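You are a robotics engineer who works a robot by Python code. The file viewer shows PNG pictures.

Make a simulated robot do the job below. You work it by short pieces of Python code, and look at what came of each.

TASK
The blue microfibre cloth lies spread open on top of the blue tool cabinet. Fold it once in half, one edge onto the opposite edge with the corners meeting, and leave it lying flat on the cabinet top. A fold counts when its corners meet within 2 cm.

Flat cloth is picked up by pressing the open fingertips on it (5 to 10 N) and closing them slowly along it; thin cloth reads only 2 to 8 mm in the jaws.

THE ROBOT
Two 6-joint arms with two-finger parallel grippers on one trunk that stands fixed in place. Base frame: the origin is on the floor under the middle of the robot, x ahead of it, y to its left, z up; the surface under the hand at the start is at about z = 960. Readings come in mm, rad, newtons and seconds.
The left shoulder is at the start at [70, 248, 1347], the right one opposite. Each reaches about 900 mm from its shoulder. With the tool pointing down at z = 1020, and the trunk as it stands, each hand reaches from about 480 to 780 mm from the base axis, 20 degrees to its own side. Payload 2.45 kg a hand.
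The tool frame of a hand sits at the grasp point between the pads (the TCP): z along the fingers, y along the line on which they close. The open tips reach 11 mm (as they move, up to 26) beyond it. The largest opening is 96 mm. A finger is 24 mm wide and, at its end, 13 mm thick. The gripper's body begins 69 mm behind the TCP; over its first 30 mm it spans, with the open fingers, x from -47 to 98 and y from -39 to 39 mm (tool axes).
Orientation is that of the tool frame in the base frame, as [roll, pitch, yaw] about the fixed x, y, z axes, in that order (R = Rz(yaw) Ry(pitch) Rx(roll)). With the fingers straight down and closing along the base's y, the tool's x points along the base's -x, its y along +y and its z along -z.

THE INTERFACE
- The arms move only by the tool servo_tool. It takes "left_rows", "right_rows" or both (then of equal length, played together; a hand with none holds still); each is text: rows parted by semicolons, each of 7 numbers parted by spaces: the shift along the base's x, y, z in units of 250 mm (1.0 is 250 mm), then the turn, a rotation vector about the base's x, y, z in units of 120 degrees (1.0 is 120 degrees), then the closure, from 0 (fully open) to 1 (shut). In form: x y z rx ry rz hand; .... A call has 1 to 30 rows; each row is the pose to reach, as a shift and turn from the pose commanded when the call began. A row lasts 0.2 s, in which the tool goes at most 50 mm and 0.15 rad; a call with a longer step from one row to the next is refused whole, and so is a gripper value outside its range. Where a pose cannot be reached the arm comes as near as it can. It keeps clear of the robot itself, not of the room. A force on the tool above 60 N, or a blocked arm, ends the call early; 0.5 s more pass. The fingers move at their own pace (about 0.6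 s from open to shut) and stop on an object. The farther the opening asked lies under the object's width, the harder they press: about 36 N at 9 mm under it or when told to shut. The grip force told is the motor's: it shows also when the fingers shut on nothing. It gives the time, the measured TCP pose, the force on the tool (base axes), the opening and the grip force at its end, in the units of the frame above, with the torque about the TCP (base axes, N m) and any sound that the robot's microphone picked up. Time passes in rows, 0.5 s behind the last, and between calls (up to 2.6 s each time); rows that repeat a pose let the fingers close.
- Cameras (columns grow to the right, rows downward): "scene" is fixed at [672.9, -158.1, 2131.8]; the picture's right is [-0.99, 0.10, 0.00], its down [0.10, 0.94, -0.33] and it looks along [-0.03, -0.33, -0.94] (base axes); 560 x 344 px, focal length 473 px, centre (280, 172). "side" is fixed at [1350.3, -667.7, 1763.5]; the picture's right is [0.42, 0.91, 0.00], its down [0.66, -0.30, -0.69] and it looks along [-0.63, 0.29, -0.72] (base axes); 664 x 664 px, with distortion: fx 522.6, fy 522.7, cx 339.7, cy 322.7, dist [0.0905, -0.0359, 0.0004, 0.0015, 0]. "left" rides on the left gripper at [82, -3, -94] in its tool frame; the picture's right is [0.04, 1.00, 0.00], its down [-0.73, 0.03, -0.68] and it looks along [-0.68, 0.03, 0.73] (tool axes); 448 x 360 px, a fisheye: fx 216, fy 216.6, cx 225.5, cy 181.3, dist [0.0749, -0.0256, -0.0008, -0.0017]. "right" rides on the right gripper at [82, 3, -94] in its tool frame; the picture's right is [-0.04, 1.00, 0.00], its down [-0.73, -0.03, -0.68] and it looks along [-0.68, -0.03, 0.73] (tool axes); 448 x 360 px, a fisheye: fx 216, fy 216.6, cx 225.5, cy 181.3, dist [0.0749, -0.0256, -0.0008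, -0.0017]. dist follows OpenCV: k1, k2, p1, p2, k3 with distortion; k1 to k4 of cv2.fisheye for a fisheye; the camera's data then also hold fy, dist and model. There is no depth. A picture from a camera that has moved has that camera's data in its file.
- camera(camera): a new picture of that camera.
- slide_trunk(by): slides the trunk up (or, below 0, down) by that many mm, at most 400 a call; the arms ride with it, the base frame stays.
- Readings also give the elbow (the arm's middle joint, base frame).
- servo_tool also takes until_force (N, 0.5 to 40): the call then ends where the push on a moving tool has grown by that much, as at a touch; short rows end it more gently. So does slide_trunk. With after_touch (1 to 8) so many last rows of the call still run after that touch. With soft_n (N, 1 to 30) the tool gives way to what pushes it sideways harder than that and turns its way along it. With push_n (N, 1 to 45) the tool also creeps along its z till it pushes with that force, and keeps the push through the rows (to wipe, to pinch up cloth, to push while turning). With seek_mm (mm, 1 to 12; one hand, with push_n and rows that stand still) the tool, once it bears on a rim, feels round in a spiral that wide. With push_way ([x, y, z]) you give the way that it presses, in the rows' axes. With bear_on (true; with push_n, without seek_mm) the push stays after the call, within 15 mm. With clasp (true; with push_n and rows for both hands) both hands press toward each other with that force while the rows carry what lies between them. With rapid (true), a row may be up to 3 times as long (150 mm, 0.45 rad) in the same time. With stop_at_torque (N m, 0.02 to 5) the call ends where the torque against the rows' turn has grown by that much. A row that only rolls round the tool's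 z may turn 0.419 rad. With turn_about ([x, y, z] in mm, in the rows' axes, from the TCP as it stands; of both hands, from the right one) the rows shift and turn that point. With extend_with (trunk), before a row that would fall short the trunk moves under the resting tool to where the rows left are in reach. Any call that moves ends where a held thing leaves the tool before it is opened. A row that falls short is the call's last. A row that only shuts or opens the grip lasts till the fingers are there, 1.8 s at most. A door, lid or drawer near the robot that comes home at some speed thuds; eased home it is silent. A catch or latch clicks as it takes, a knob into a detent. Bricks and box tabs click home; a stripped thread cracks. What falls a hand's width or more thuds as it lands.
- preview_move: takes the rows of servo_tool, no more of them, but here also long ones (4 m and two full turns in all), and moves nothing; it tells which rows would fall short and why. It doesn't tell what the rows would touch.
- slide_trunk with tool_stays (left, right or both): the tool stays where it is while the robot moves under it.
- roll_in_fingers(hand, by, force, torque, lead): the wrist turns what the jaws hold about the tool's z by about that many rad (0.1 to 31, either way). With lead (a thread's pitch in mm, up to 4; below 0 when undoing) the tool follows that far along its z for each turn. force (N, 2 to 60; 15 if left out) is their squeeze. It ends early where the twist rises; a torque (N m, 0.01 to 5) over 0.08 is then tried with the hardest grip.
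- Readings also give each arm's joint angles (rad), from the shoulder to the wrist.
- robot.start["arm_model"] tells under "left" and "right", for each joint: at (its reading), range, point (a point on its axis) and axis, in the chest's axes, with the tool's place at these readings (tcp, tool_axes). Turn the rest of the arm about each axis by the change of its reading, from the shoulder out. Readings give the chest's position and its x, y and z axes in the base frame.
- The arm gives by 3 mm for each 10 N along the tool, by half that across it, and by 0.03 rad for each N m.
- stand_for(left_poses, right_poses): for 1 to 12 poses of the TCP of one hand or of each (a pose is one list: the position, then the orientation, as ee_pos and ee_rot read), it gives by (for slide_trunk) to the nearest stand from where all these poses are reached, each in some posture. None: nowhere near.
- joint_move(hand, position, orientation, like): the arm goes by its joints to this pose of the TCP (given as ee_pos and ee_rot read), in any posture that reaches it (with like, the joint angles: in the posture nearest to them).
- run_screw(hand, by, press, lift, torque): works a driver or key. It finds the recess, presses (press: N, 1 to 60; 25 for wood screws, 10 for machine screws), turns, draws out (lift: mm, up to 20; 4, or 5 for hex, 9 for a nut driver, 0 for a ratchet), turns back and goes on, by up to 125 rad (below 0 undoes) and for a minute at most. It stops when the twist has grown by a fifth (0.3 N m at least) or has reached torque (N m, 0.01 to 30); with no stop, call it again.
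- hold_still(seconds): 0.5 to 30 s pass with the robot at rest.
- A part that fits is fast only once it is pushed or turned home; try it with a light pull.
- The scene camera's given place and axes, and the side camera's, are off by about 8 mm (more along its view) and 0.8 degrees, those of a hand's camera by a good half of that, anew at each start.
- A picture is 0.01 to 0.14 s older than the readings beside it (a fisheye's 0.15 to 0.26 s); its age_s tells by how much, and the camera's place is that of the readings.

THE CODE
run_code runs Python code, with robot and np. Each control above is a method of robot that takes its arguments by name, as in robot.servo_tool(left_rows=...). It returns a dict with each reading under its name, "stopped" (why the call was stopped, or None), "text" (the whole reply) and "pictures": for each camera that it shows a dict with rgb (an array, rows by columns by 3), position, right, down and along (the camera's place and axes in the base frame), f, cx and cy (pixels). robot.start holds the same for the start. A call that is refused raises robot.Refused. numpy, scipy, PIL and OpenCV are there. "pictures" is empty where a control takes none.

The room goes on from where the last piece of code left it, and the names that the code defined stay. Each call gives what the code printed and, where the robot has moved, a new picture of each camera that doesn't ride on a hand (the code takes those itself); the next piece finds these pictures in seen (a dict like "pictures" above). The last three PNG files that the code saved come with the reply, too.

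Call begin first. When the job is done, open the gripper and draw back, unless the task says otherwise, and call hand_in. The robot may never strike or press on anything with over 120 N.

Request:
begin()

```text
The code runs in /workdir/runs/start0.
time_s: 0.0
left_ee_pos: [681.4, 246.2, 1173.3]
left_ee_rot: [3.139, 0.002, -3.141]
left_wrist_force: [0.4, 0.4, -0.1]
left_torque: [-0.03, -0.01, -0.02]
left_gripper_width: 95.8
left_grasp_force: 0.1
left_joint angles: [2.162, 0.002, 0.0, 1.185, 0.0, -0.972, 0.0]
left_elbow: [398.5, 250.4, 1531.9]
right_ee_pos: [407.6, -492.9, 1174.1]
right_ee_rot: [3.141, -0.004, -3.141]
right_wrist_force: [1.0, 0.4, 0.9]
right_torque: [-0.01, 0.0, 0.03]
right_gripper_width: 95.9
right_grasp_force: 0.0
right_joint angles: [2.978, 1.218, 0.0, 2.053, -1.333, -1.26, 0.475]
right_elbow: [122.5, -600.4, 1471.0]
trunk travel left (down, up): [-831.0, 9.0]
chest position: [5.2, -2.6, 1346.4]
chest axes: [[1.0, 0.0, -0.0037], [0.0, 1.0, 0.0015], [0.0037, -0.0015, 1.0]]
at 0 s; pictures: scene, side
```

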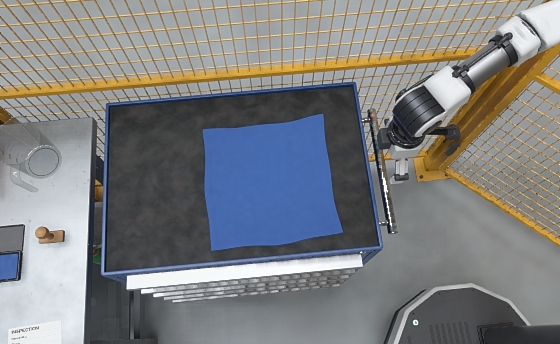

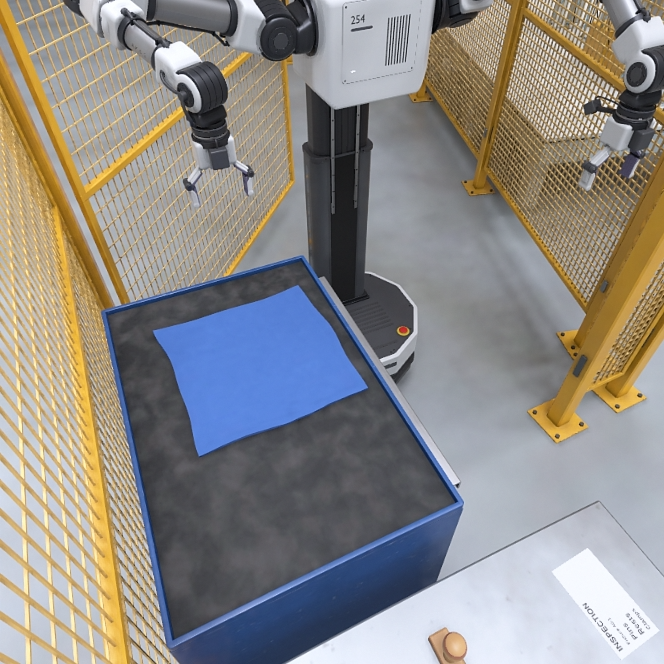

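```python
import cv2, json
from PIL import Image
S=robot.start
print(S.keys())
for k,p in S['pictures'].items():
    print(k,{a:(b if a!='rgb' else b.shape) for a,b in p.items()})
print(S['arm_model'])
def save(img,name,scale=1,crop=None):
    if crop: img=img[crop[1]:crop[3],crop[0]:crop[2]]
    im=cv2.resize(img,None,fx=scale,fy=scale,interpolation=cv2.INTER_CUBIC)
    Image.fromarray(im).save(name)
save(S['pictures']['scene']['rgb'],'a.png',3)
save(S['pictures']['side']['rgb'],'b.png',2)
r=robot.camera(camera='right')
print({a:(b if a!='rgb' else b.shape) for a,b in r['pictures']['right'].items()})
save(r['pictures']['right']['rgb'],'c.png',2)
```

```text
dict_keys(['stopped', 'text', 'time_s', 'left_ee_pos', 'left_ee_rot', 'left_wrist_force', 'left_torque', 'left_gripper_width', 'left_grasp_force', 'left_joint angles', 'left_elbow', 'right_ee_pos', 'right_ee_rot', 'right_wrist_force', 'right_torque', 'right_gripper_width', 'right_grasp_force', 'right_joint angles', 'right_elbow', 'trunk travel left (down, up)', 'chest position', 'chest axes', 'pictures', 'arm_model'])
scene {'position': array([ 672.9, -158.1, 2131.8]), 'right': array([-0.9949,  0.1008,  0.    ]), 'down': array([ 0.0952,  0.9396, -0.3287]), 'along': array([-0.0331, -0.327 , -0.9444]), 'f': 472.6, 'cx': 280.0, 'cy': 172.0, 'age_s': 0.094, 'rgb': (344, 560, 3)}
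right {'position': array([ 324.7, -489.8, 1267.8]), 'right': array([4.100e-02, 9.992e-01, 7.000e-04]), 'down': array([ 0.7349, -0.0306,  0.6775]), 'along': array([ 0.677 , -0.0273, -0.7356]), 'f': 216.0, 'cx': 225.5, 'cy': 181.3, 'fy': 216.6, 'dist': array([ 0.0749, -0.0256, -0.0008, -0.0017]), 'model': 'fisheye', 'age_s': 0.168, 'rgb': (360, 448, 3)}
left {'position': array([ 596. ,  244.1, 1266.4]), 'right': array([-0.0396,  0.9992,  0.0022]), 'down': array([0.7315, 0.0275, 0.6813]), 'along': array([ 0.6807,  0.0285, -0.7321]), 'f': 216.0, 'cx': 225.5, 'cy': 181.3, 'fy': 216.6, 'dist': array([ 0.0749, -0.0256, -0.0008, -0.0017]), 'model': 'fisheye', 'age_s': 0.177, 'rgb': (360, 448, 3)}
side {'position': array([1350.3, -667.7, 1763.5]), 'right': array([0.4193, 0.9078, 0.    ]), 'down': array([ 0.6557, -0.3029, -0.6916]), 'along': array([-0.6279,  0.29  , -0.7223]), 'f': 522.6, 'cx': 339.7, 'cy': 322.7, 'fy': 522.7, 'dist': array([ 0.0905, -0.0359,  0.0004,  0.0015,  0.    ]), 'model': 'radial', 'age_s': 0.055, 'rgb': (664, 664, 3)}
{'left': {'at': [2.16281, 0.00122, 0.0, 1.18508, -0.0007, -0.97215, -0.00017], 'range': [[-1.15192, 2.96706], [-0.40143, 2.56563], [0.0, 0.0], [0.03491, 2.51327], [-2.86234, 2.86234], [-2.00713, 2.00713], [-3.00197, 3.00197]], 'point': [[65.1, 178.0, 0.2], [65.1, 250.3, 0.1], [158.4, 250.5, 63.4], [393.5, 251.1, 185.3], [493.5, 251.1, 155.7], [669.5, 251.0, 38.1], [670.0, 250.9, -16.9]], 'axis': [[0.0, -1.0, 0.0015], [-0.5611, 0.0013, 0.8278], [0.0, 0.0, 0.0], [-0.001, 1.0, -0.0022], [-0.8313, 0.0004, 0.5559], [0.0007, -1.0, 0.0017], [-0.0093, 0.0017, 1.0]], 'slides': [False, False, False, False, False, False, False], 'tcp': [671.4, 250.7, -168.5], 'tool_axes': [[-1.0, -0.0004, -0.0093], [-0.0004, 1.0, -0.0017], [0.0093, -0.0017, -1.0]]}, 'right':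 {'at': [2.97736, 1.21754, 0.0, 2.05286, -1.33291, -1.26083, 0.47456], 'range': [[-1.15192, 2.96706], [-0.40143, 2.56563], [0.0, 0.0], [0.03491, 2.51327], [-2.86234, 2.86234], [-2.00713, 2.00713], [-3.00197, 3.00197]], 'point': [[65.1, -173.8, 0.8], [65.1, -246.2, 0.9], [71.3, -351.9, 39.5], [116.4, -598.6, 124.8], [216.7, -581.0, 102.0], [396.4, -489.1, 38.3], [396.7, -489.2, -16.7]], 'axis': [[0.0, -1.0, 0.0015], [0.9871, -0.0003, -0.1599], [0.0, 0.0, 0.0], [0.15, 0.3473, 0.9257], [0.849, 0.4346, -0.3006], [0.4571, -0.8894, 0.0051], [0.0064, -0.0025, -1.0]], 'slides': [False, False, False, False, False, False, False], 'tcp': [397.7, -489.6, -168.3], 'tool_axes': [[-1.0, -0.0001, -0.0064], [-0.0001, 1.0, -0.0025], [0.0064, -0.0025, -1.0]]}}
{'position': array([ 324.7, -489.8, 1267.8]), 'right': array([4.100e-02, 9.992e-01, 7.000e-04]), 'down': array([ 0.7349, -0.0306,  0.6775]), 'along': array([ 0.677 , -0.0273, -0.7356]), 'f': 216.0, 'cx': 225.5, 'cy': 181.3, 'fy': 216.6, 'dist': array([ 0.0749, -0.0256, -0.0008, -0.0017]), 'model': 'fisheye', 'age_s': 0.168, 'rgb': (360, 448, 3)}
at 0 s; pictures: a.png, b.png, c.png
```

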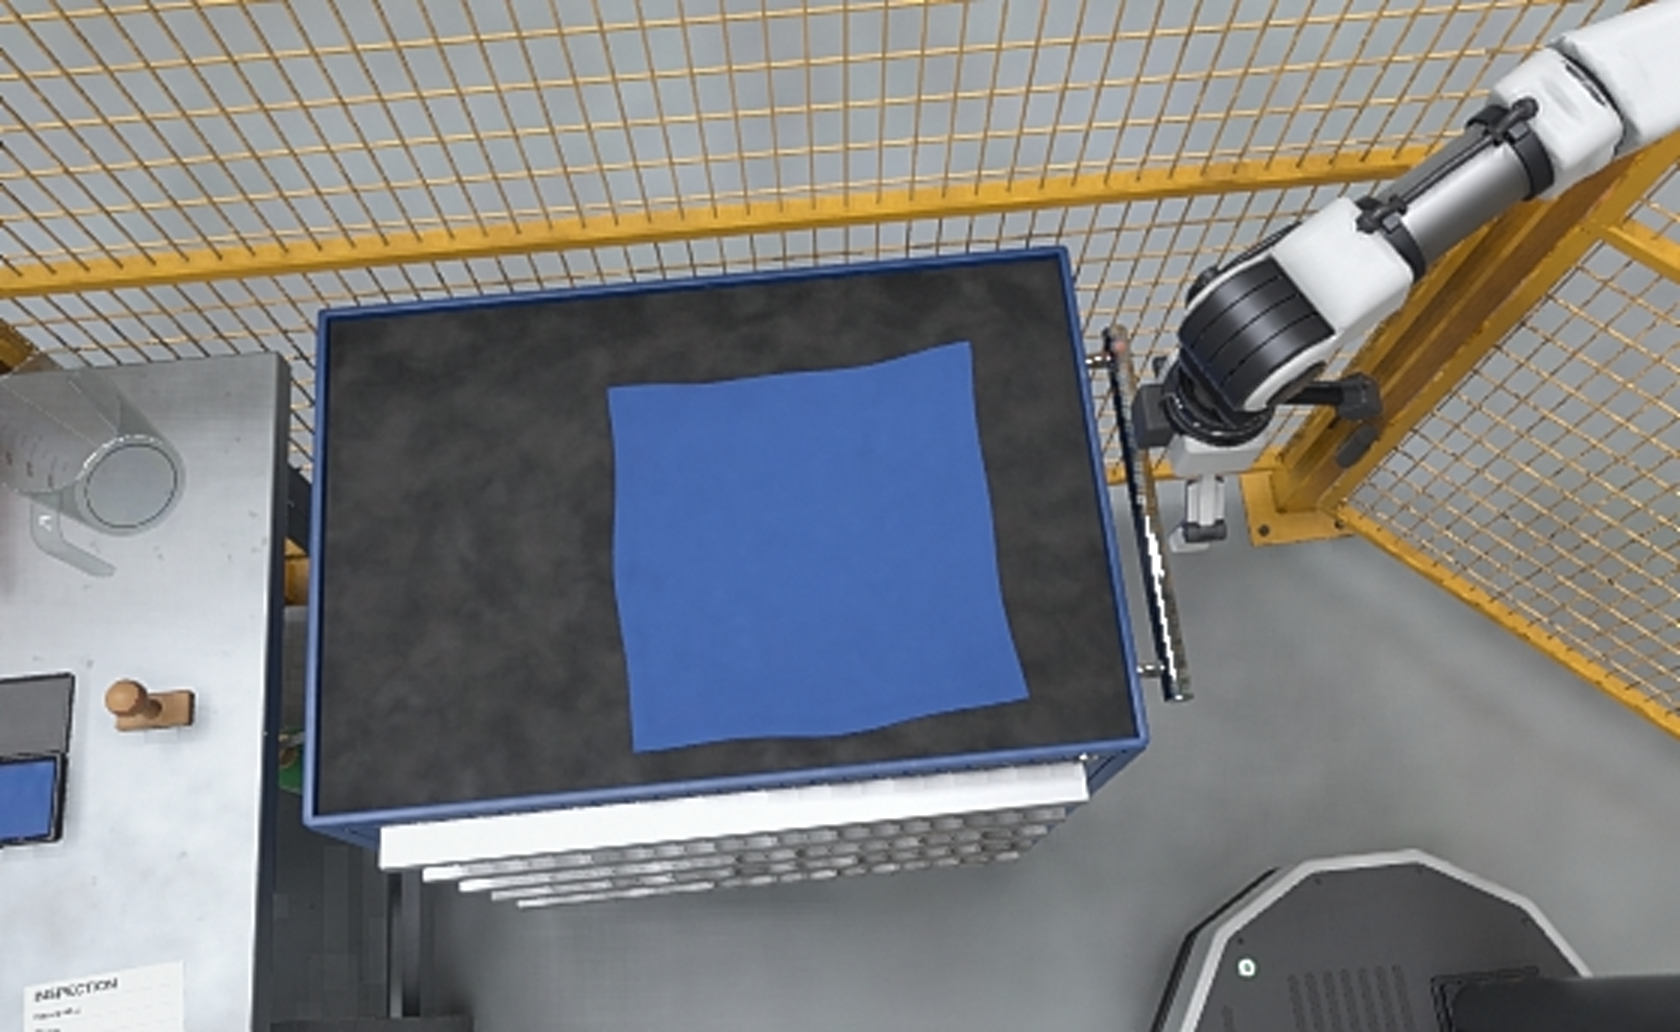

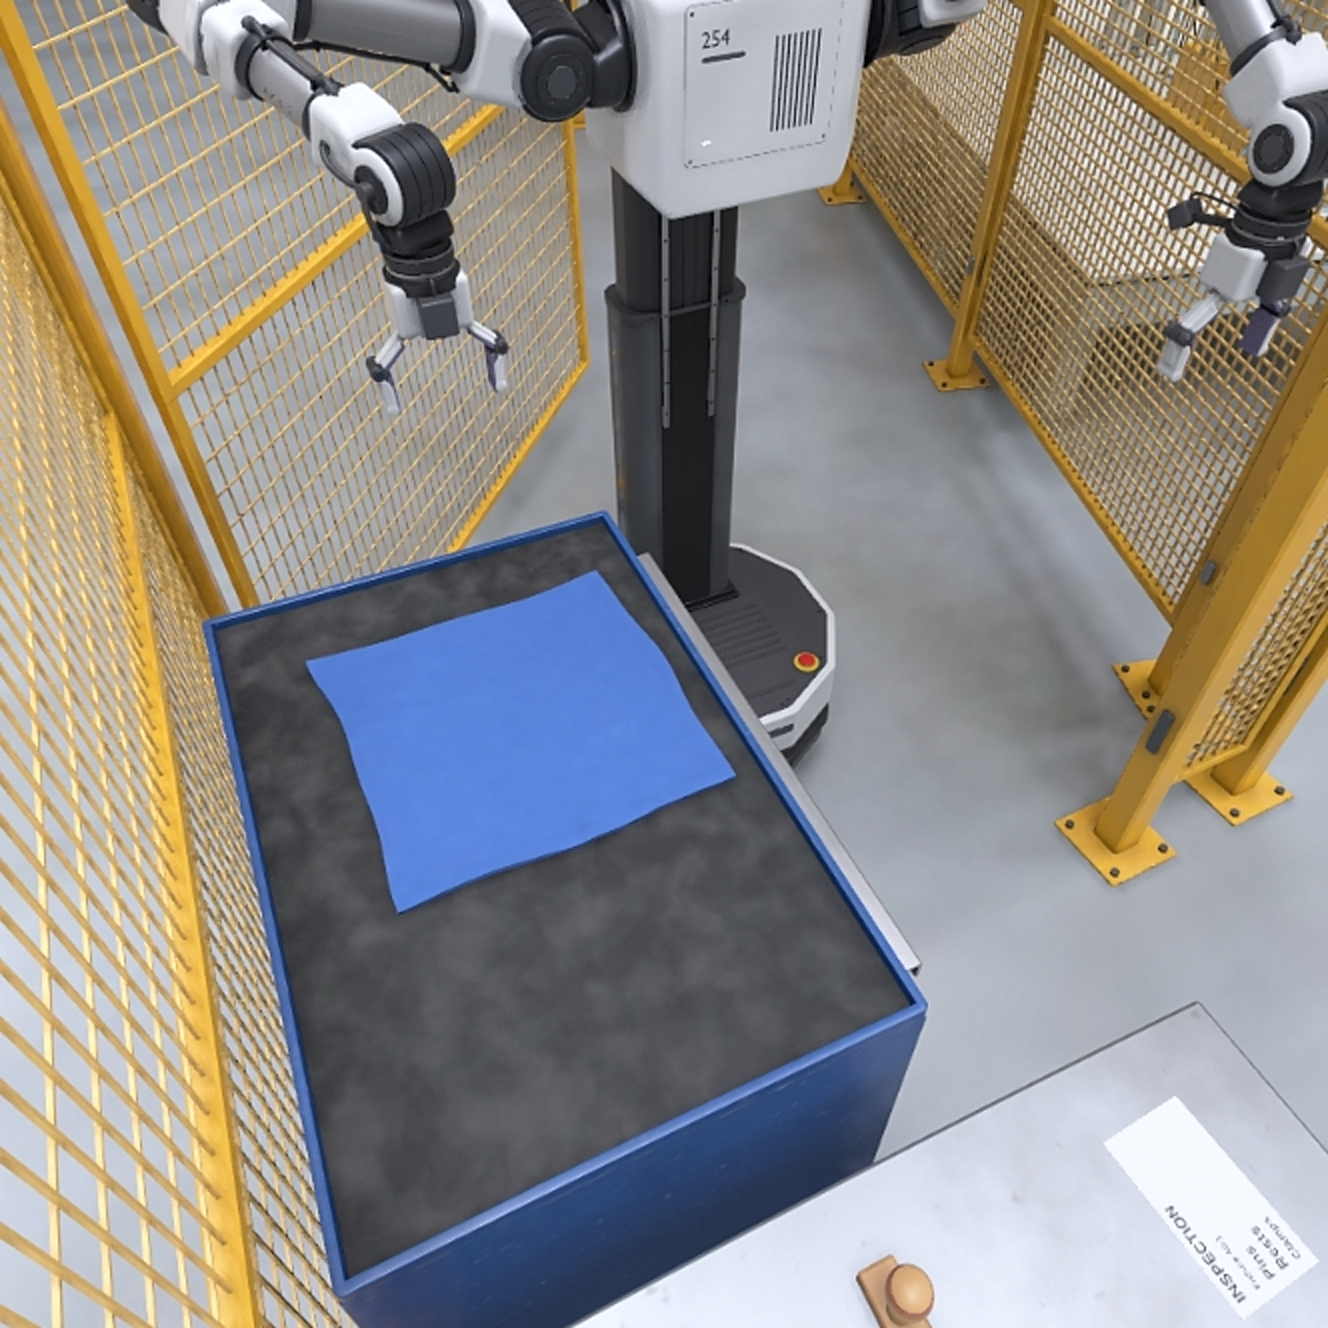

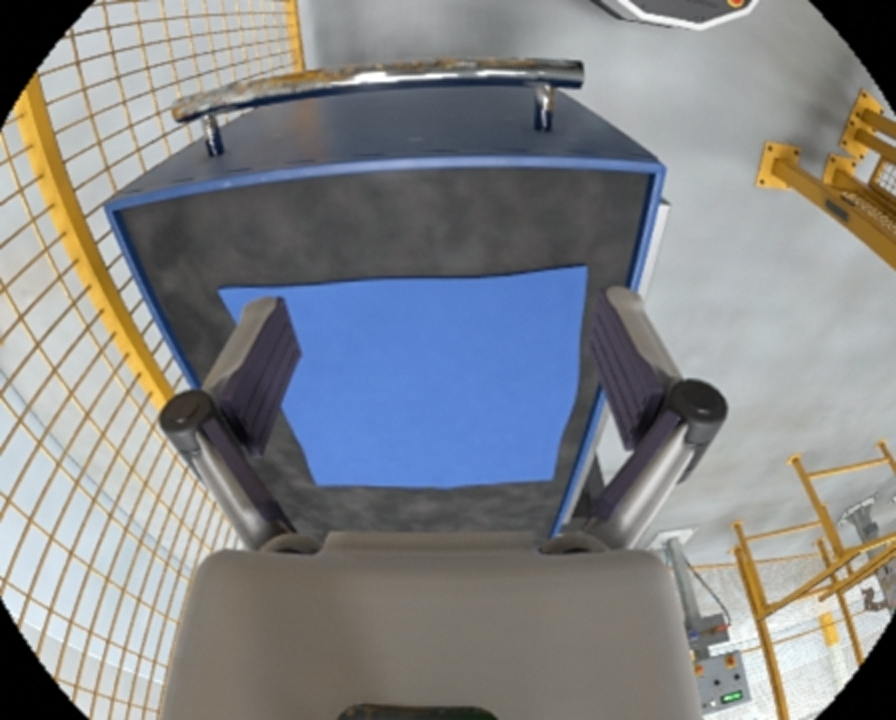

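```python
def ray(p,uv):
    uv=np.array(uv,float).reshape(-1,1,2)
    K=np.array([[p['f'],0,p['cx']],[0,p.get('fy',p['f']),p['cy']],[0,0,1]])
    m=p.get('model')
    if m=='fisheye': n=cv2.fisheye.undistortPoints(uv,K,np.array(p['dist'],float))
    elif m=='radial': n=cv2.undistortPoints(uv,K,np.array(p['dist'],float))
    else: n=cv2.undistortPoints(uv,K,None)
    n=n.reshape(-1,2)
    d=n[:,:1]*p['right']+n[:,1:]*p['down']+p['along']
    return d/np.linalg.norm(d,axis=1,keepdims=True)
def onz(p,uv,z):
    d=ray(p,uv); t=(z-p['position'][2])/d[:,2]
    return p['position']+d*t[:,None]
def proj(p,P):
    P=np.array(P,float).reshape(-1,3)-p['position']
    c=np.stack([P@p['right'],P@p['down'],P@p['along']],1).reshape(-1,1,3)
    K=np.array([[p['f'],0,p['cx']],[0,p.get('fy',p['f']),p['cy']],[0,0,1]])
    m=p.get('model')
    if m=='fisheye': uv,_=cv2.fisheye.projectPoints(c,np.zeros(3),np.zeros(3),K,np.array(p['dist'],float))
    elif m=='radial': uv,_=cv2.projectPoints(c,np.zeros(3),np.zeros(3),K,np.array(p['dist'],float))
    else: uv,_=cv2.projectPoints(c,np.zeros(3),np.zeros(3),K,None)
    return uv.reshape(-1,2)
def tri(obs):
    A=np.zeros((3,3));b=np.zeros(3);L=[]
    for p,uv in obs:
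        d=ray(p,uv)[0];M=np.eye(3)-np.outer(d,d);A+=M;b+=M@p['position'];L.append((M,p['position']))
    X=np.linalg.solve(A,b)
    return X,[round(float(np.linalg.norm(M@(X-o))),1) for M,o in L]
np.set_printoptions(precision=1,suppress=True)
P0=S['pictures']
def u(x,y,s): return ((x+.5)/s-.5,(y+.5)/s-.5)
cs={'nearR':[u(970,342,3),u(307,661,2),u(219,290,2)],'nearL':[u(1028,697,3),u(598,570,2),u(586,266,2)],'farL':[u(634,752,3),u(736,776,2),u(554,479,2)],'farR':[u(608,388,3),u(398,913,2),u(317,485,2)],
'cabNR':[u(1066,249,3),u(207,623,2),u(107,207,2)],'cabNL':[u(1146,742,3),u(606,513,2),u(664,166,2)]}
for k,v in cs.items():
    obs=list(zip([P0['scene'],P0['side'],P0['right']],v))
    print(k,tri(obs),tri(obs[:2]))
    print('   ',[onz(p,uv,960)[0] for p,uv in obs])
print(tri([(P0['scene'],u(306,826,3)),(P0['side'],u(926,1006,2))]),tri([(P0['scene'],u(321,313,3)),(P0['side'],u(338,1291,2))]))
```

```text
nearR (array([ 505. , -709.8,  963.2]), [10.6, 6.0, 4.9]) (array([ 500.8, -713. ,  958.8]), [7.9, 7.9])
    [array([ 497.4, -720.5,  960. ]), array([ 508.8, -706.4,  960. ]), array([ 509.6, -707.8,  960. ])]
nearL (array([ 499.2, -384.8,  962.4]), [7.6, 7.1, 3.0]) (array([ 495.3, -383.7,  957.1]), [6.8, 6.8])
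    [array([ 492. , -389.1,  960. ]), array([ 503.5, -379.7,  960. ]), array([ 503.5, -385.2,  960. ])]
farL (array([ 825.9, -372.1,  959.5]), [5.1, 4.9, 0.2]) (array([ 825.9, -372.2,  959.6]), [5.0, 5.0])
    [array([ 823. , -376.3,  960. ]), array([ 829.3, -368.5,  960. ]), array([ 825. , -372.1,  960. ])]
farR (array([ 831.6, -699.6,  960. ]), [8.1, 7.0, 1.2]) (array([ 831.9, -699.8,  961.5]), [7.5, 7.5])
    [array([ 828.9, -707.9,  960. ]), array([ 836. , -693.6,  960. ]), array([ 830.5, -698.1,  960. ])]
cabNR (array([ 405.8, -794.3,  964.1]), [12.3, 6.1, 6.6]) (array([ 399.1, -798.4,  958.9]), [8.7, 8.7])
    [array([ 395.3, -807.1,  960. ]), array([ 408.5, -790.7,  960. ]), array([ 411.7, -792.9,  960. ])]
cabNL (array([ 409.6, -337.1,  964.8]), [9.0, 6.5, 3.8]) (array([ 403.1, -336.5,  956.7]), [6.7, 6.7])
    [array([ 400.1, -341.8,  960. ]), array([ 412.3, -333. ,  960. ]), array([ 415. , -334.3,  960. ])]
(array([1091.5, -339.4,  966.7]), [3.4, 3.4]) (array([1087.8, -798.6,  968.8]), [6.6, 6.6])
at 0 s; pictures: none, as the robot has not moved
```

```python
import time
from scipy.spatial.transform import Rotation as Rot, Slerp
RD=Rot.from_matrix(np.diag([-1.,1,-1]))
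def ori(pitch=0,roll=0,yaw=0,spin=0):
    # spin: about vertical first; pitch: fingers toward +x; roll: fingers toward +y; yaw: about vertical last
    return Rot.from_euler('z',yaw,degrees=True)*Rot.from_euler('x',roll,degrees=True)*Rot.from_euler('y',-pitch,degrees=True)*Rot.from_euler('z',spin,degrees=True)*RD
def pose(p,R): return [float(a) for a in p]+[float(a) for a in R.as_euler('xyz')]
print(ori(30).as_matrix(), ori(0,30).as_matrix())
def sf(p,R,hand='right'):
    r=robot.stand_for(**{hand+'_poses':[pose(p,R)]})
    return r.get('by'),r['text'][:150]
for t in (20,25,28,30,35): print('right-mid',t,sf([668,-700,980],ori(t)))
for t in (0,15,30): print('left-mid',t,sf([663,-378,980],ori(t)),sf([663,-378,990],ori(t,-45)))
for t in (20,25,30): print('farL',t,sf([826,-378,980],ori(t,0,-10)))
print('nearL',sf([501,-385,980],ori()),'nearR',sf([505,-708,980],ori()))
print('left hand',sf([501,-385,980],ori(0,-45),'left'),sf([501,-385,980],ori(0,-70),'left'))
# fence rail
for uv in [u(400,250,3),u(1000,190,3)]:
    print([onz(P0['scene'],uv,z)[0] for z in (900,1000,1100)])
for uv in [u(112,415,2),u(230,1200,2)]:
    print([onz(P0['side'],uv,z)[0] for z in (900,1000,1100)])
```

```text
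[[-0.9  0.   0.5]
 [ 0.   1.   0. ]
 [-0.5  0.  -0.9]] [[-1.   0.   0. ]
 [ 0.   0.9  0.5]
 [ 0.   0.5 -0.9]]
right-mid 20 (None, 'by: None')
right-mid 25 (None, 'by: None')
right-mid 28 (None, 'by: None')
right-mid 30 (None, 'by: None')
right-mid 35 (None, 'by: None')
left-mid 0 (-100.0, 'by: -100.0') (-200.0, 'by: -200.0')
left-mid 15 (-100.0, 'by: -100.0') (-100.0, 'by: -100.0')
left-mid 30 (0.0, 'by: 0.0') (0.0, 'by: 0.0')
farL 20 (None, 'by: None')
farL 25 (None, 'by: None')
farL 30 (None, 'by: None')
nearL (0.0, 'by: 0.0') nearR (-100.0, 'by: -100.0')
left hand (None, 'by: None') (None, 'by: None')
[array([1033.6, -905.3,  900. ]), array([1004.3, -844.6, 1000. ]), array([ 975.1, -784. , 1100. ])]
[array([ 436.6, -913.1,  900. ]), array([ 455.8, -851.8, 1000. ]), array([ 475. , -790.5, 1100. ])]
[array([-144.6, -858.6,  900. ]), array([  28.5, -836.5, 1000. ]), array([ 201.6, -814.4, 1100. ])]
[array([ 976.5, -863.9,  900. ]), array([1019.8, -841.2, 1000. ]), array([1063.1, -818.4, 1100. ])]
at 0 s; pictures: scene, side
```

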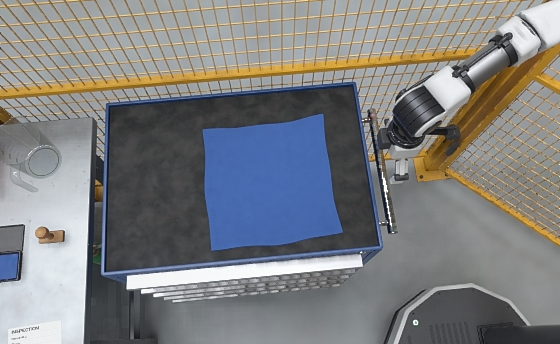

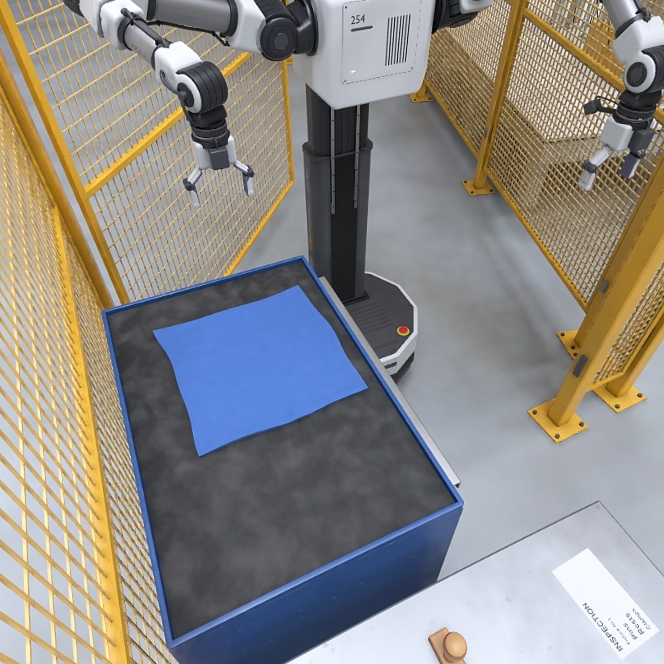

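```python
from scipy.optimize import least_squares
AM=S['arm_model']['right']
IDX=[0,1,3,4,5,6]
def fk(q,chest=None,axes=None,full=False):
    chest=np.array(S['chest position'] if chest is None else chest,float)
    A=np.array(S['chest axes'] if axes is None else axes,float).T
    R=np.eye(3);t=np.zeros(3);pts=[]
    for i in range(7):
        p=np.array(AM['point'][i]); pts.append(chest+A@(R@p+t))
        if i==2: continue
        a=np.array(AM['axis'][i]);a=a/np.linalg.norm(a)
        Ri=Rot.from_rotvec(a*(q[i]-AM['at'][i])).as_matrix()
        t=R@(p-Ri@p)+t;R=R@Ri
    P=chest+A@(R@np.array(AM['tcp'])+t)
    Rt=A@R@np.array(AM['tool_axes']).T
    if full: return P,Rt,np.array(pts)
    return P,Rt
print(fk(S['right_joint angles']),S['right_ee_pos'])
RNG=np.array(AM['range'])[IDX]
def ik(p,R,dz=0,q0=None):
    q0=np.array(S['right_joint angles'] if q0 is None else q0,float)
    ch=np.array(S['chest position'])+[0,0,dz]
    def f(x):
        q=np.zeros(7);q[IDX]=x
        P,Rt=fk(q,ch)
        return np.r_[P-p,200*(Rot.from_matrix(Rt)*R.inv()).as_rotvec()]
    x0=np.clip(q0[IDX],RNG[:,0]+1e-3,RNG[:,1]-1e-3)
    s=least_squares(f,x0,bounds=(RNG[:,0],RNG[:,1]))
    q=np.zeros(7);q[IDX]=s.x
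    return q,np.linalg.norm(s.fun)
np.set_printoptions(precision=2,suppress=True)
for dz in (0,-100,-200):
    for t in (25,30,35,40):
        print(dz,t,ik([668,-700,980],ori(t),dz))
for t in (40,45,50): print('right-mid',t,sf([668,-700,980],ori(t)))
for x in (700,720,740,760): print(x,sf([x,-378,980],ori(0)),ik([x,-378,980],ori(0),-160))
def rows_from(p0,R0,lst):
    out=[]
    for p,R,g in lst:
        d=(np.array(p,float)-p0)/250; rv=(R*R0.inv()).as_rotvec()/np.radians(120)
        out.append(' '.join('%.5f'%a for a in [*d,*rv,g]))
    return '; '.join(out)
p0=np.array(S['right_ee_pos']);R0=Rot.from_euler('xyz',S['right_ee_rot'])
print(robot.preview_move(right_rows=rows_from(p0,R0,[([560,-600,1100],ori(15),0),([668,-700,1100],ori(30),0),([668,-700,980],ori(30),0)]))['text'])
```

```text
(array([ 402.5, -491.8, 1176. ]), array([[-1.,  0.,  0.],
       [ 0.,  1., -0.],
       [-0., -0., -1.]])) [407.6, -492.9, 1174.1]
0 25 (array([ 2.97,  1.89,  0.  ,  1.49, -1.92, -0.56, -0.03]), np.float64(163.32486853191045))
0 30 (array([ 2.97,  1.9 ,  0.  ,  1.48, -1.92, -0.51, -0.04]), np.float64(155.66589317803317))
0 35 (array([ 2.97,  1.92,  0.  ,  1.47, -1.92, -0.46, -0.05]), np.float64(148.60256353958923))
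0 40 (array([ 2.97,  1.94,  0.  ,  1.47, -1.92, -0.41, -0.07]), np.float64(142.20007960861201))
-100 25 (array([ 2.97,  1.67,  0.  ,  1.52, -1.71, -0.6 , -0.  ]), np.float64(145.41646016844228))
-100 30 (array([ 2.97,  1.68,  0.  ,  1.52, -1.72, -0.55, -0.01]), np.float64(137.102728588454))
-100 35 (array([ 2.97,  1.7 ,  0.  ,  1.51, -1.73, -0.5 , -0.01]), np.float64(129.3317418896162))
-100 40 (array([ 2.97,  1.72,  0.  ,  1.51, -1.74, -0.45, -0.02]), np.float64(122.16994514406811))
-200 25 (array([ 1.91,  0.75,  0.  ,  0.49,  0.08, -1.01, -0.79]), np.float64(4.154300924827667e-13))
-200 30 (array([ 2.01,  0.78,  0.  ,  0.67,  0.08, -0.84, -0.83]), np.float64(4.801409412230026e-13))
-200 35 (array([ 2.08,  0.82,  0.  ,  0.79,  0.12, -0.71, -0.91]), np.float64(2.1036784691610857e-13))
-200 40 (array([ 2.13,  0.86,  0.  ,  0.89,  0.19, -0.6 , -1.01]), np.float64(2.1230005280004616e-12))
right-mid 40 (-200.0, 'by: -200.0')
right-mid 45 (-200.0, 'by: -200.0')
right-mid 50 (-200.0, 'by: -200.0')
700 (-100.0, 'by: -100.0') (array([ 2.  ,  0.22,  0.  ,  0.93, -0.1 , -1.06, -0.15]), np.float64(1.2154567342675931e-12))
720 (None, 'by: None') (array([ 1.92,  0.21,  0.  ,  0.75, -0.08, -1.16, -0.17]), np.float64(3.91567760445953e-13))
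740 (None, 'by: None') (array([ 1.79,  0.2 ,  0.  ,  0.48, -0.04, -1.31, -0.18]), np.float64(1.2068372998107284e-11))
760 (None, 'by: None') (array([ 1.65,  0.19,  0.  ,  0.18, -0.02, -1.44, -0.18]), np.float64(8.213252740994506))
right hand would fall short: row 3 (row 3: the arm is stretched; short by 6.0 mm and 0.0 rad; the last pose is in reach with the trunk moved by -50.0 mm; with extend_with the robot looks for a place from which the rows are in reach)
at 0 s; pictures: scene, side
```

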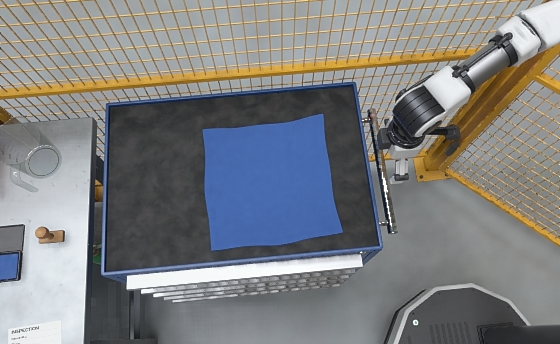

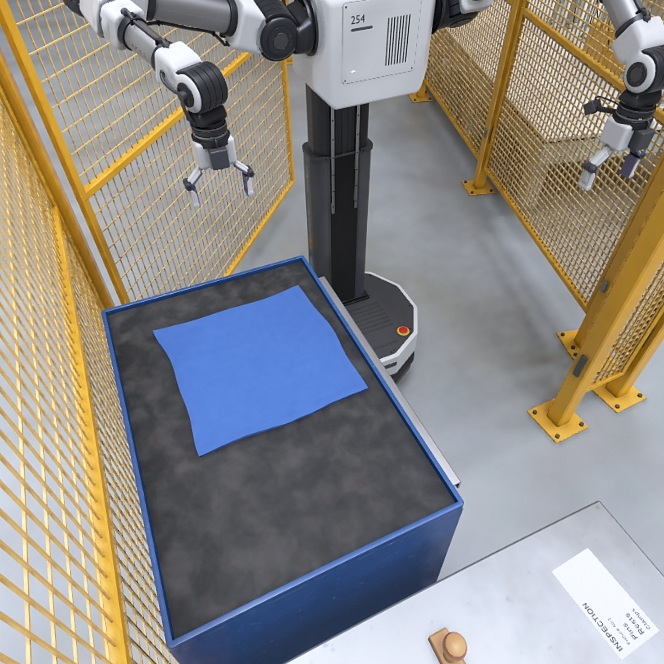

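```python
save(P0['left']['rgb'],'a.png',2)
print(robot.preview_move(right_rows=rows_from(p0,R0,[([560,-600,1100],ori(15),0),([668,-700,1100],ori(30),0),([668,-700,980],ori(30),0)])))
```

```text
{'stopped': None, 'text': 'right hand would fall short: row 3 (row 3: the arm is stretched; short by 6.0 mm and 0.0 rad; the last pose is in reach with the trunk moved by -50.0 mm; with extend_with the robot looks for a place from which the rows are in reach)', 'right hand would fall short': 'row 3 (row 3: the arm is stretched; short by 6.0 mm and 0.0 rad; the last pose is in reach with the trunk moved by -50.0 mm; with extend_with the robot looks for a place from which the rows are in reach)', 'pictures': {}}
at 0 s; pictures: scene, side, a.png
```

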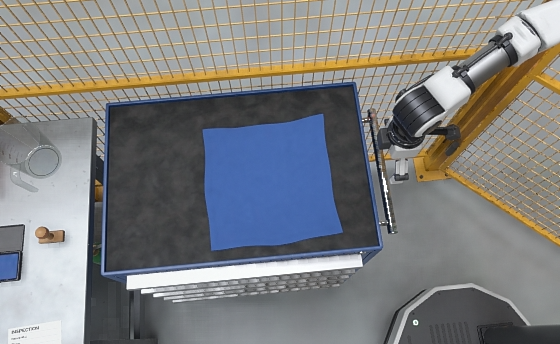

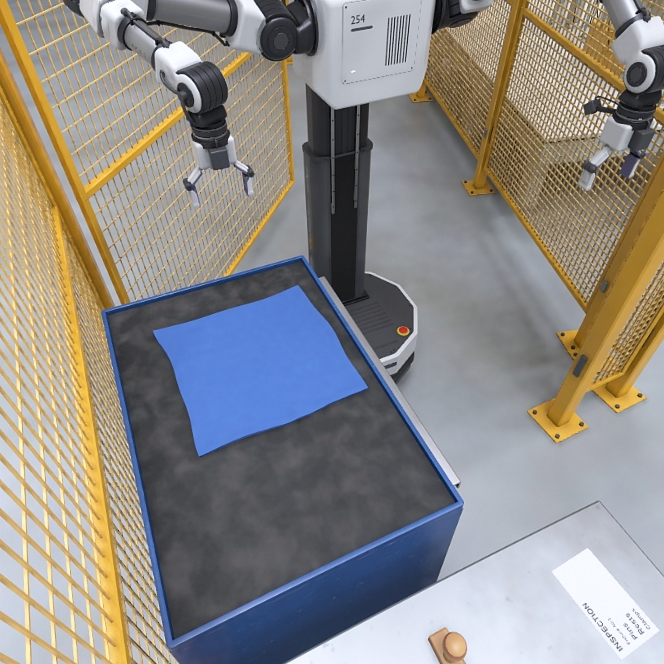

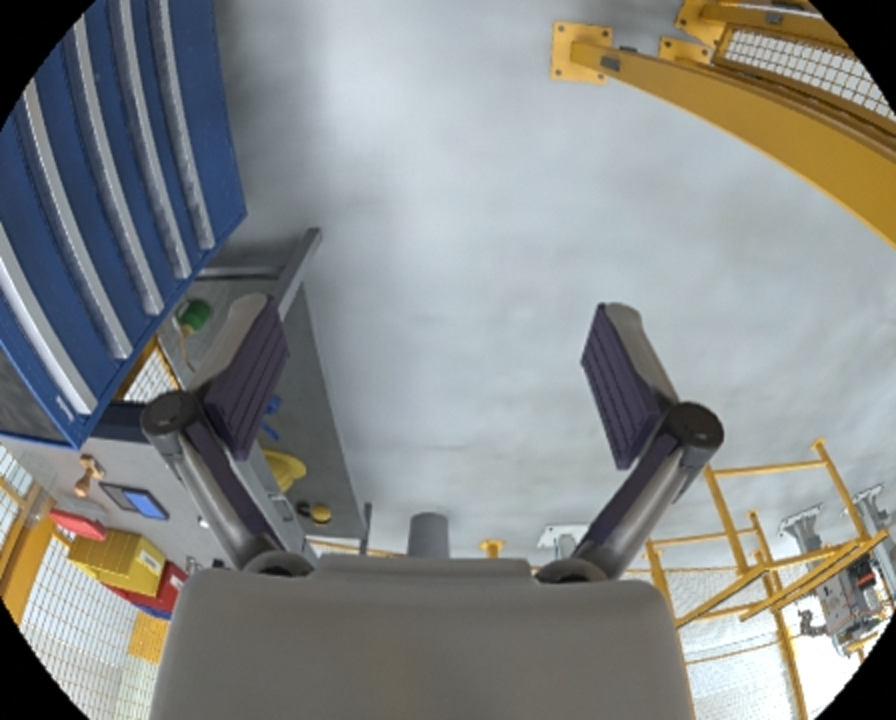

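```python
ST={'p':np.array(S['right_ee_pos'],float),'R':Rot.from_euler('xyz',S['right_ee_rot']),'g':0.0,'last':S}
def brief(r):
    R=Rot.from_euler('xyz',r['right_ee_rot']).as_matrix()
    print('t',r['time_s'],'stop:',r['stopped'],'| p',np.array(r['right_ee_pos']),'z',R[:,2],'y',R[:,1],'F',r['right_wrist_force'],'w',r['right_gripper_width'],'gf',r['right_grasp_force'])
    ex={k:v for k,v in r.items() if k not in S and k not in('pictures',)}
    if ex: print('   ',ex)
def sync(r):
    ST['p']=np.array(r['right_ee_pos'],float);ST['R']=Rot.from_euler('xyz',r['right_ee_rot']);ST['last']=r
def play(lst,quiet=False,**kw):
    r=None
    for i in range(0,len(lst),30):
        ch=lst[i:i+30]
        r=robot.servo_tool(right_rows=rows_from(ST['p'],ST['R'],ch),**kw)
        ST['last']=r;ST['g']=ch[-1][2]
        short=any('short' in k for k in r)
        if r['stopped'] or short or 'push_n' in kw or 'soft_n' in kw:
            sync(r)
            if r['stopped'] or short: break
        else:
            ST['p']=np.array(ch[-1][0],float);ST['R']=ch[-1][1]
    if not quiet: brief(r)
    return r
def seg(pa,Ra,pb,Rb,g,step=30,rstep=0.1,ga=None):
    pa=np.array(pa,float);pb=np.array(pb,float)
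    n=int(max(1,np.ceil(np.linalg.norm(pb-pa)/step),np.ceil((Rb*Ra.inv()).magnitude()/rstep)))
    rv=(Rb*Ra.inv()).as_rotvec()
    return [(pa+(pb-pa)*k/n,Rot.from_rotvec(rv*k/n)*Ra,g if ga is None else ga+(g-ga)*k/n) for k in range(1,n+1)]
def go(p=None,R=None,g=None,step=30,rstep=0.1,hold=0,**kw):
    p=ST['p'] if p is None else p; R=ST['R'] if R is None else R; g=ST['g'] if g is None else g
    l=seg(ST['p'],ST['R'],p,R,g,step,rstep); l+= [l[-1]]*hold
    return play(l,**kw)
def cam(c='right'): return robot.camera(camera=c)['pictures'][c]
r=go([560,-550,1150],ori(15))
print(r['text'])
r=robot.slide_trunk(by=-150,tool_stays='right');print(r['text']);sync(r)
pr=cam();save(pr['rgb'],'a.png',3)
```

```text
t 2.5 stop: None | p [ 558.2 -549.7 1151.1] z [ 0.26  0.   -0.97] y [-0.  1. -0.] F [-0.3, -0.4, -0.3] w 95.9 gf 0.0
    {"right joints allow a turn about the tool's z of": [2.967, -2.967]}
time_s: 2.5
left_ee_pos: [681.2, 246.1, 1173.6]
left_ee_rot: [3.139, 0.002, -3.141]
left_wrist_force: [-0.1, -0.5, -0.1]
left_torque: [0.01, -0.05, -0.01]
left_gripper_width: 95.8
left_grasp_force: 0.0
left_joint angles: [2.164, 0.0, 0.0, 1.187, -0.002, -0.972, 0.0]
left_elbow: [398.0, 248.3, 1532.0]
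right_ee_pos: [558.2, -549.7, 1151.1]
right_ee_rot: [-3.141, 0.265, -3.138]
right_wrist_force: [-0.3, -0.4, -0.3]
right_torque: [0.02, -0.03, -0.03]
right_gripper_width: 95.9
right_grasp_force: 0.0
right_joint angles: [2.51, 0.86, 0.0, 1.607, -0.897, -0.649, 0.045]
right_elbow: [238.4, -534.6, 1528.0]
right joints allow a turn about the tool's z of: [2.967, -2.967]
trunk travel left (down, up): [-831.0, 9.0]
chest position: [5.5, -2.5, 1346.4]
chest axes: [[1.0, 0.0, -0.0039], [0.0, 1.0, 0.0015], [0.0039, -0.0015, 1.0]]
time_s: 5.4
left_ee_pos: [679.3, 248.6, 1025.3]
left_ee_rot: [3.139, 0.002, -3.141]
left_wrist_force: [0.5, 0.1, 0.0]
left_torque: [-0.01, -0.01, -0.02]
left_gripper_width: 95.8
left_grasp_force: 0.1
left_joint angles: [2.162, 0.002, 0.0, 1.183, -0.002, -0.974, 0.0]
left_elbow: [398.0, 250.6, 1379.3]
right_ee_pos: [558.8, -550.1, 1150.0]
right_ee_rot: [-3.141, 0.263, -3.138]
right_wrist_force: [0.4, 0.7, -0.4]
right_torque: [-0.01, 0.0, -0.02]
right_gripper_width: 95.9
right_grasp_force: 0.1
right_joint angles: [2.756, 0.775, 0.0, 1.501, -0.74, -0.97, -0.061]
right_elbow: [198.7, -511.5, 1436.1]
trunk travel left (down, up): [-681.0, 159.0]
chest position: [3.8, -1.7, 1197.7]
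chest axes: [[1.0, 0.0, -0.0041], [0.0, 1.0, 0.0014], [0.0041, -0.0014, 1.0]]
at 5 s; pictures: scene, side, a.png
```

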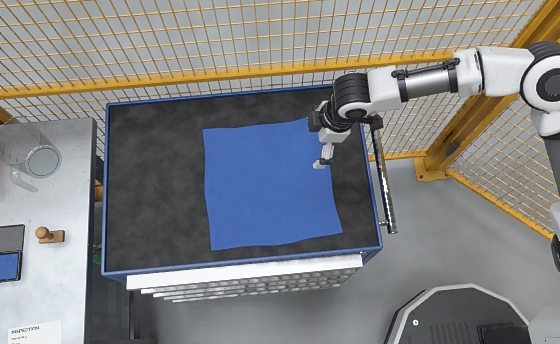

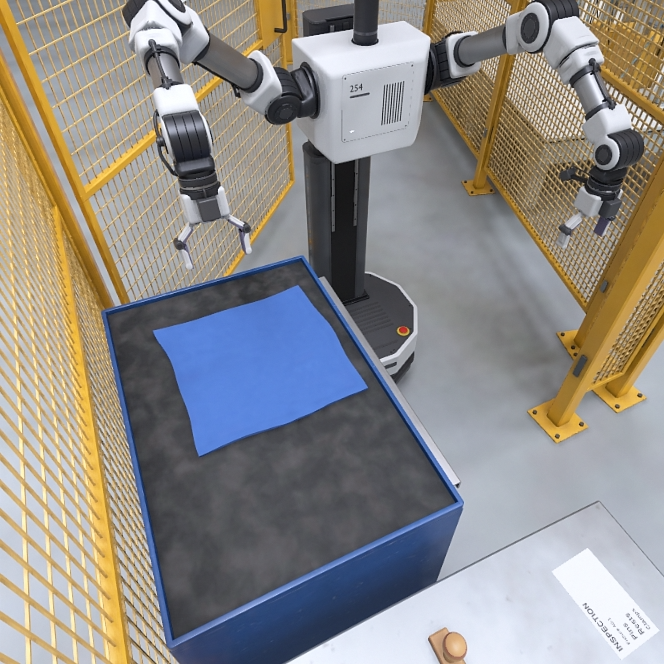

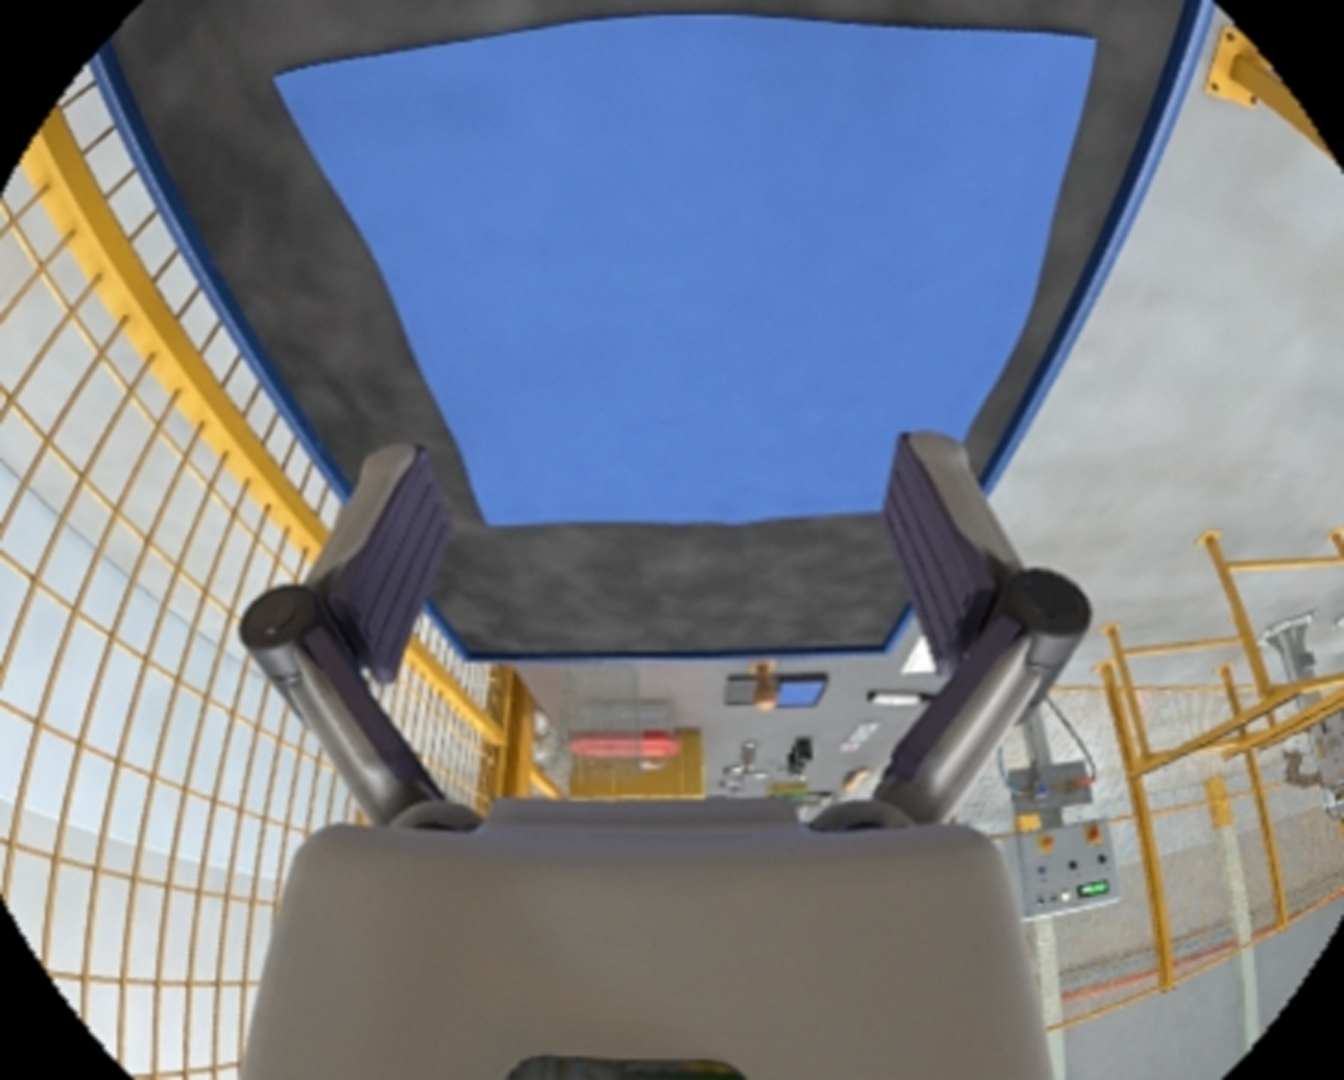

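```python
def ortho(p,z=962,x0=390,x1=900,y0=-810,y1=-320,s=2.0,grid=True):
    # picture up = +x, picture right = -y
    H=int((x1-x0)*s);W=int((y1-y0)*s)
    X=x1-(np.arange(H)+.5)/s;Y=y1-(np.arange(W)+.5)/s
    XX,YY=np.meshgrid(X,Y,indexing='ij')
    P=np.stack([XX,YY,np.full_like(XX,z)],-1).reshape(-1,3)
    uv=proj(p,P).reshape(H,W,2).astype(np.float32)
    beh=((P-p['position'])@p['along']<=1).reshape(H,W);uv[beh]=-10
    im=cv2.remap(p['rgb'],uv[...,0],uv[...,1],cv2.INTER_CUBIC)
    if grid:
        for x in range(int(np.ceil(x0/50)*50),int(x1),50):
            r_=int((x1-x)*s);cv2.putText(im,str(x),(2,r_-2),0,.45,(255,255,0),1)
            for y in range(int(np.ceil(y0/50)*50),int(y1),50):
                cv2.drawMarker(im,(int((y1-y)*s),r_),(255,255,0),cv2.MARKER_CROSS,7,1)
        for y in range(int(np.ceil(y0/50)*50),int(y1),50):
            cv2.putText(im,str(y),(int((y1-y)*s)-18,12),0,.45,(255,255,0),1)
    return im
pr1=pr
Image.fromarray(np.hstack([ortho(pr1,s=1.5),ortho(P0['side'],s=1.5),ortho(P0['scene'],s=1.5)])).save('a.png')
r=go([655,-680,1040],ori(28))
print(r['right_joint angles'],r['right_elbow'])
pr=cam();save(pr['rgb'],'b.png',3)
Image.fromarray(ortho(pr)).save('c.png')
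```

```text
t 7.4 stop: None | p [ 654.8 -678.4 1040.2] z [ 0.47  0.   -0.88] y [-0.  1.  0.] F [0.1, 0.2, -0.5] w 95.9 gf 0.1
    {"right joints allow a turn about the tool's z of": [3.665, -2.269]}
[2.187, 0.81, 0.0, 0.899, -0.126, -0.764, -0.714] [298.4, -521.3, 1323.1]
at 7 s; pictures: scene, side, b.png, c.png
```

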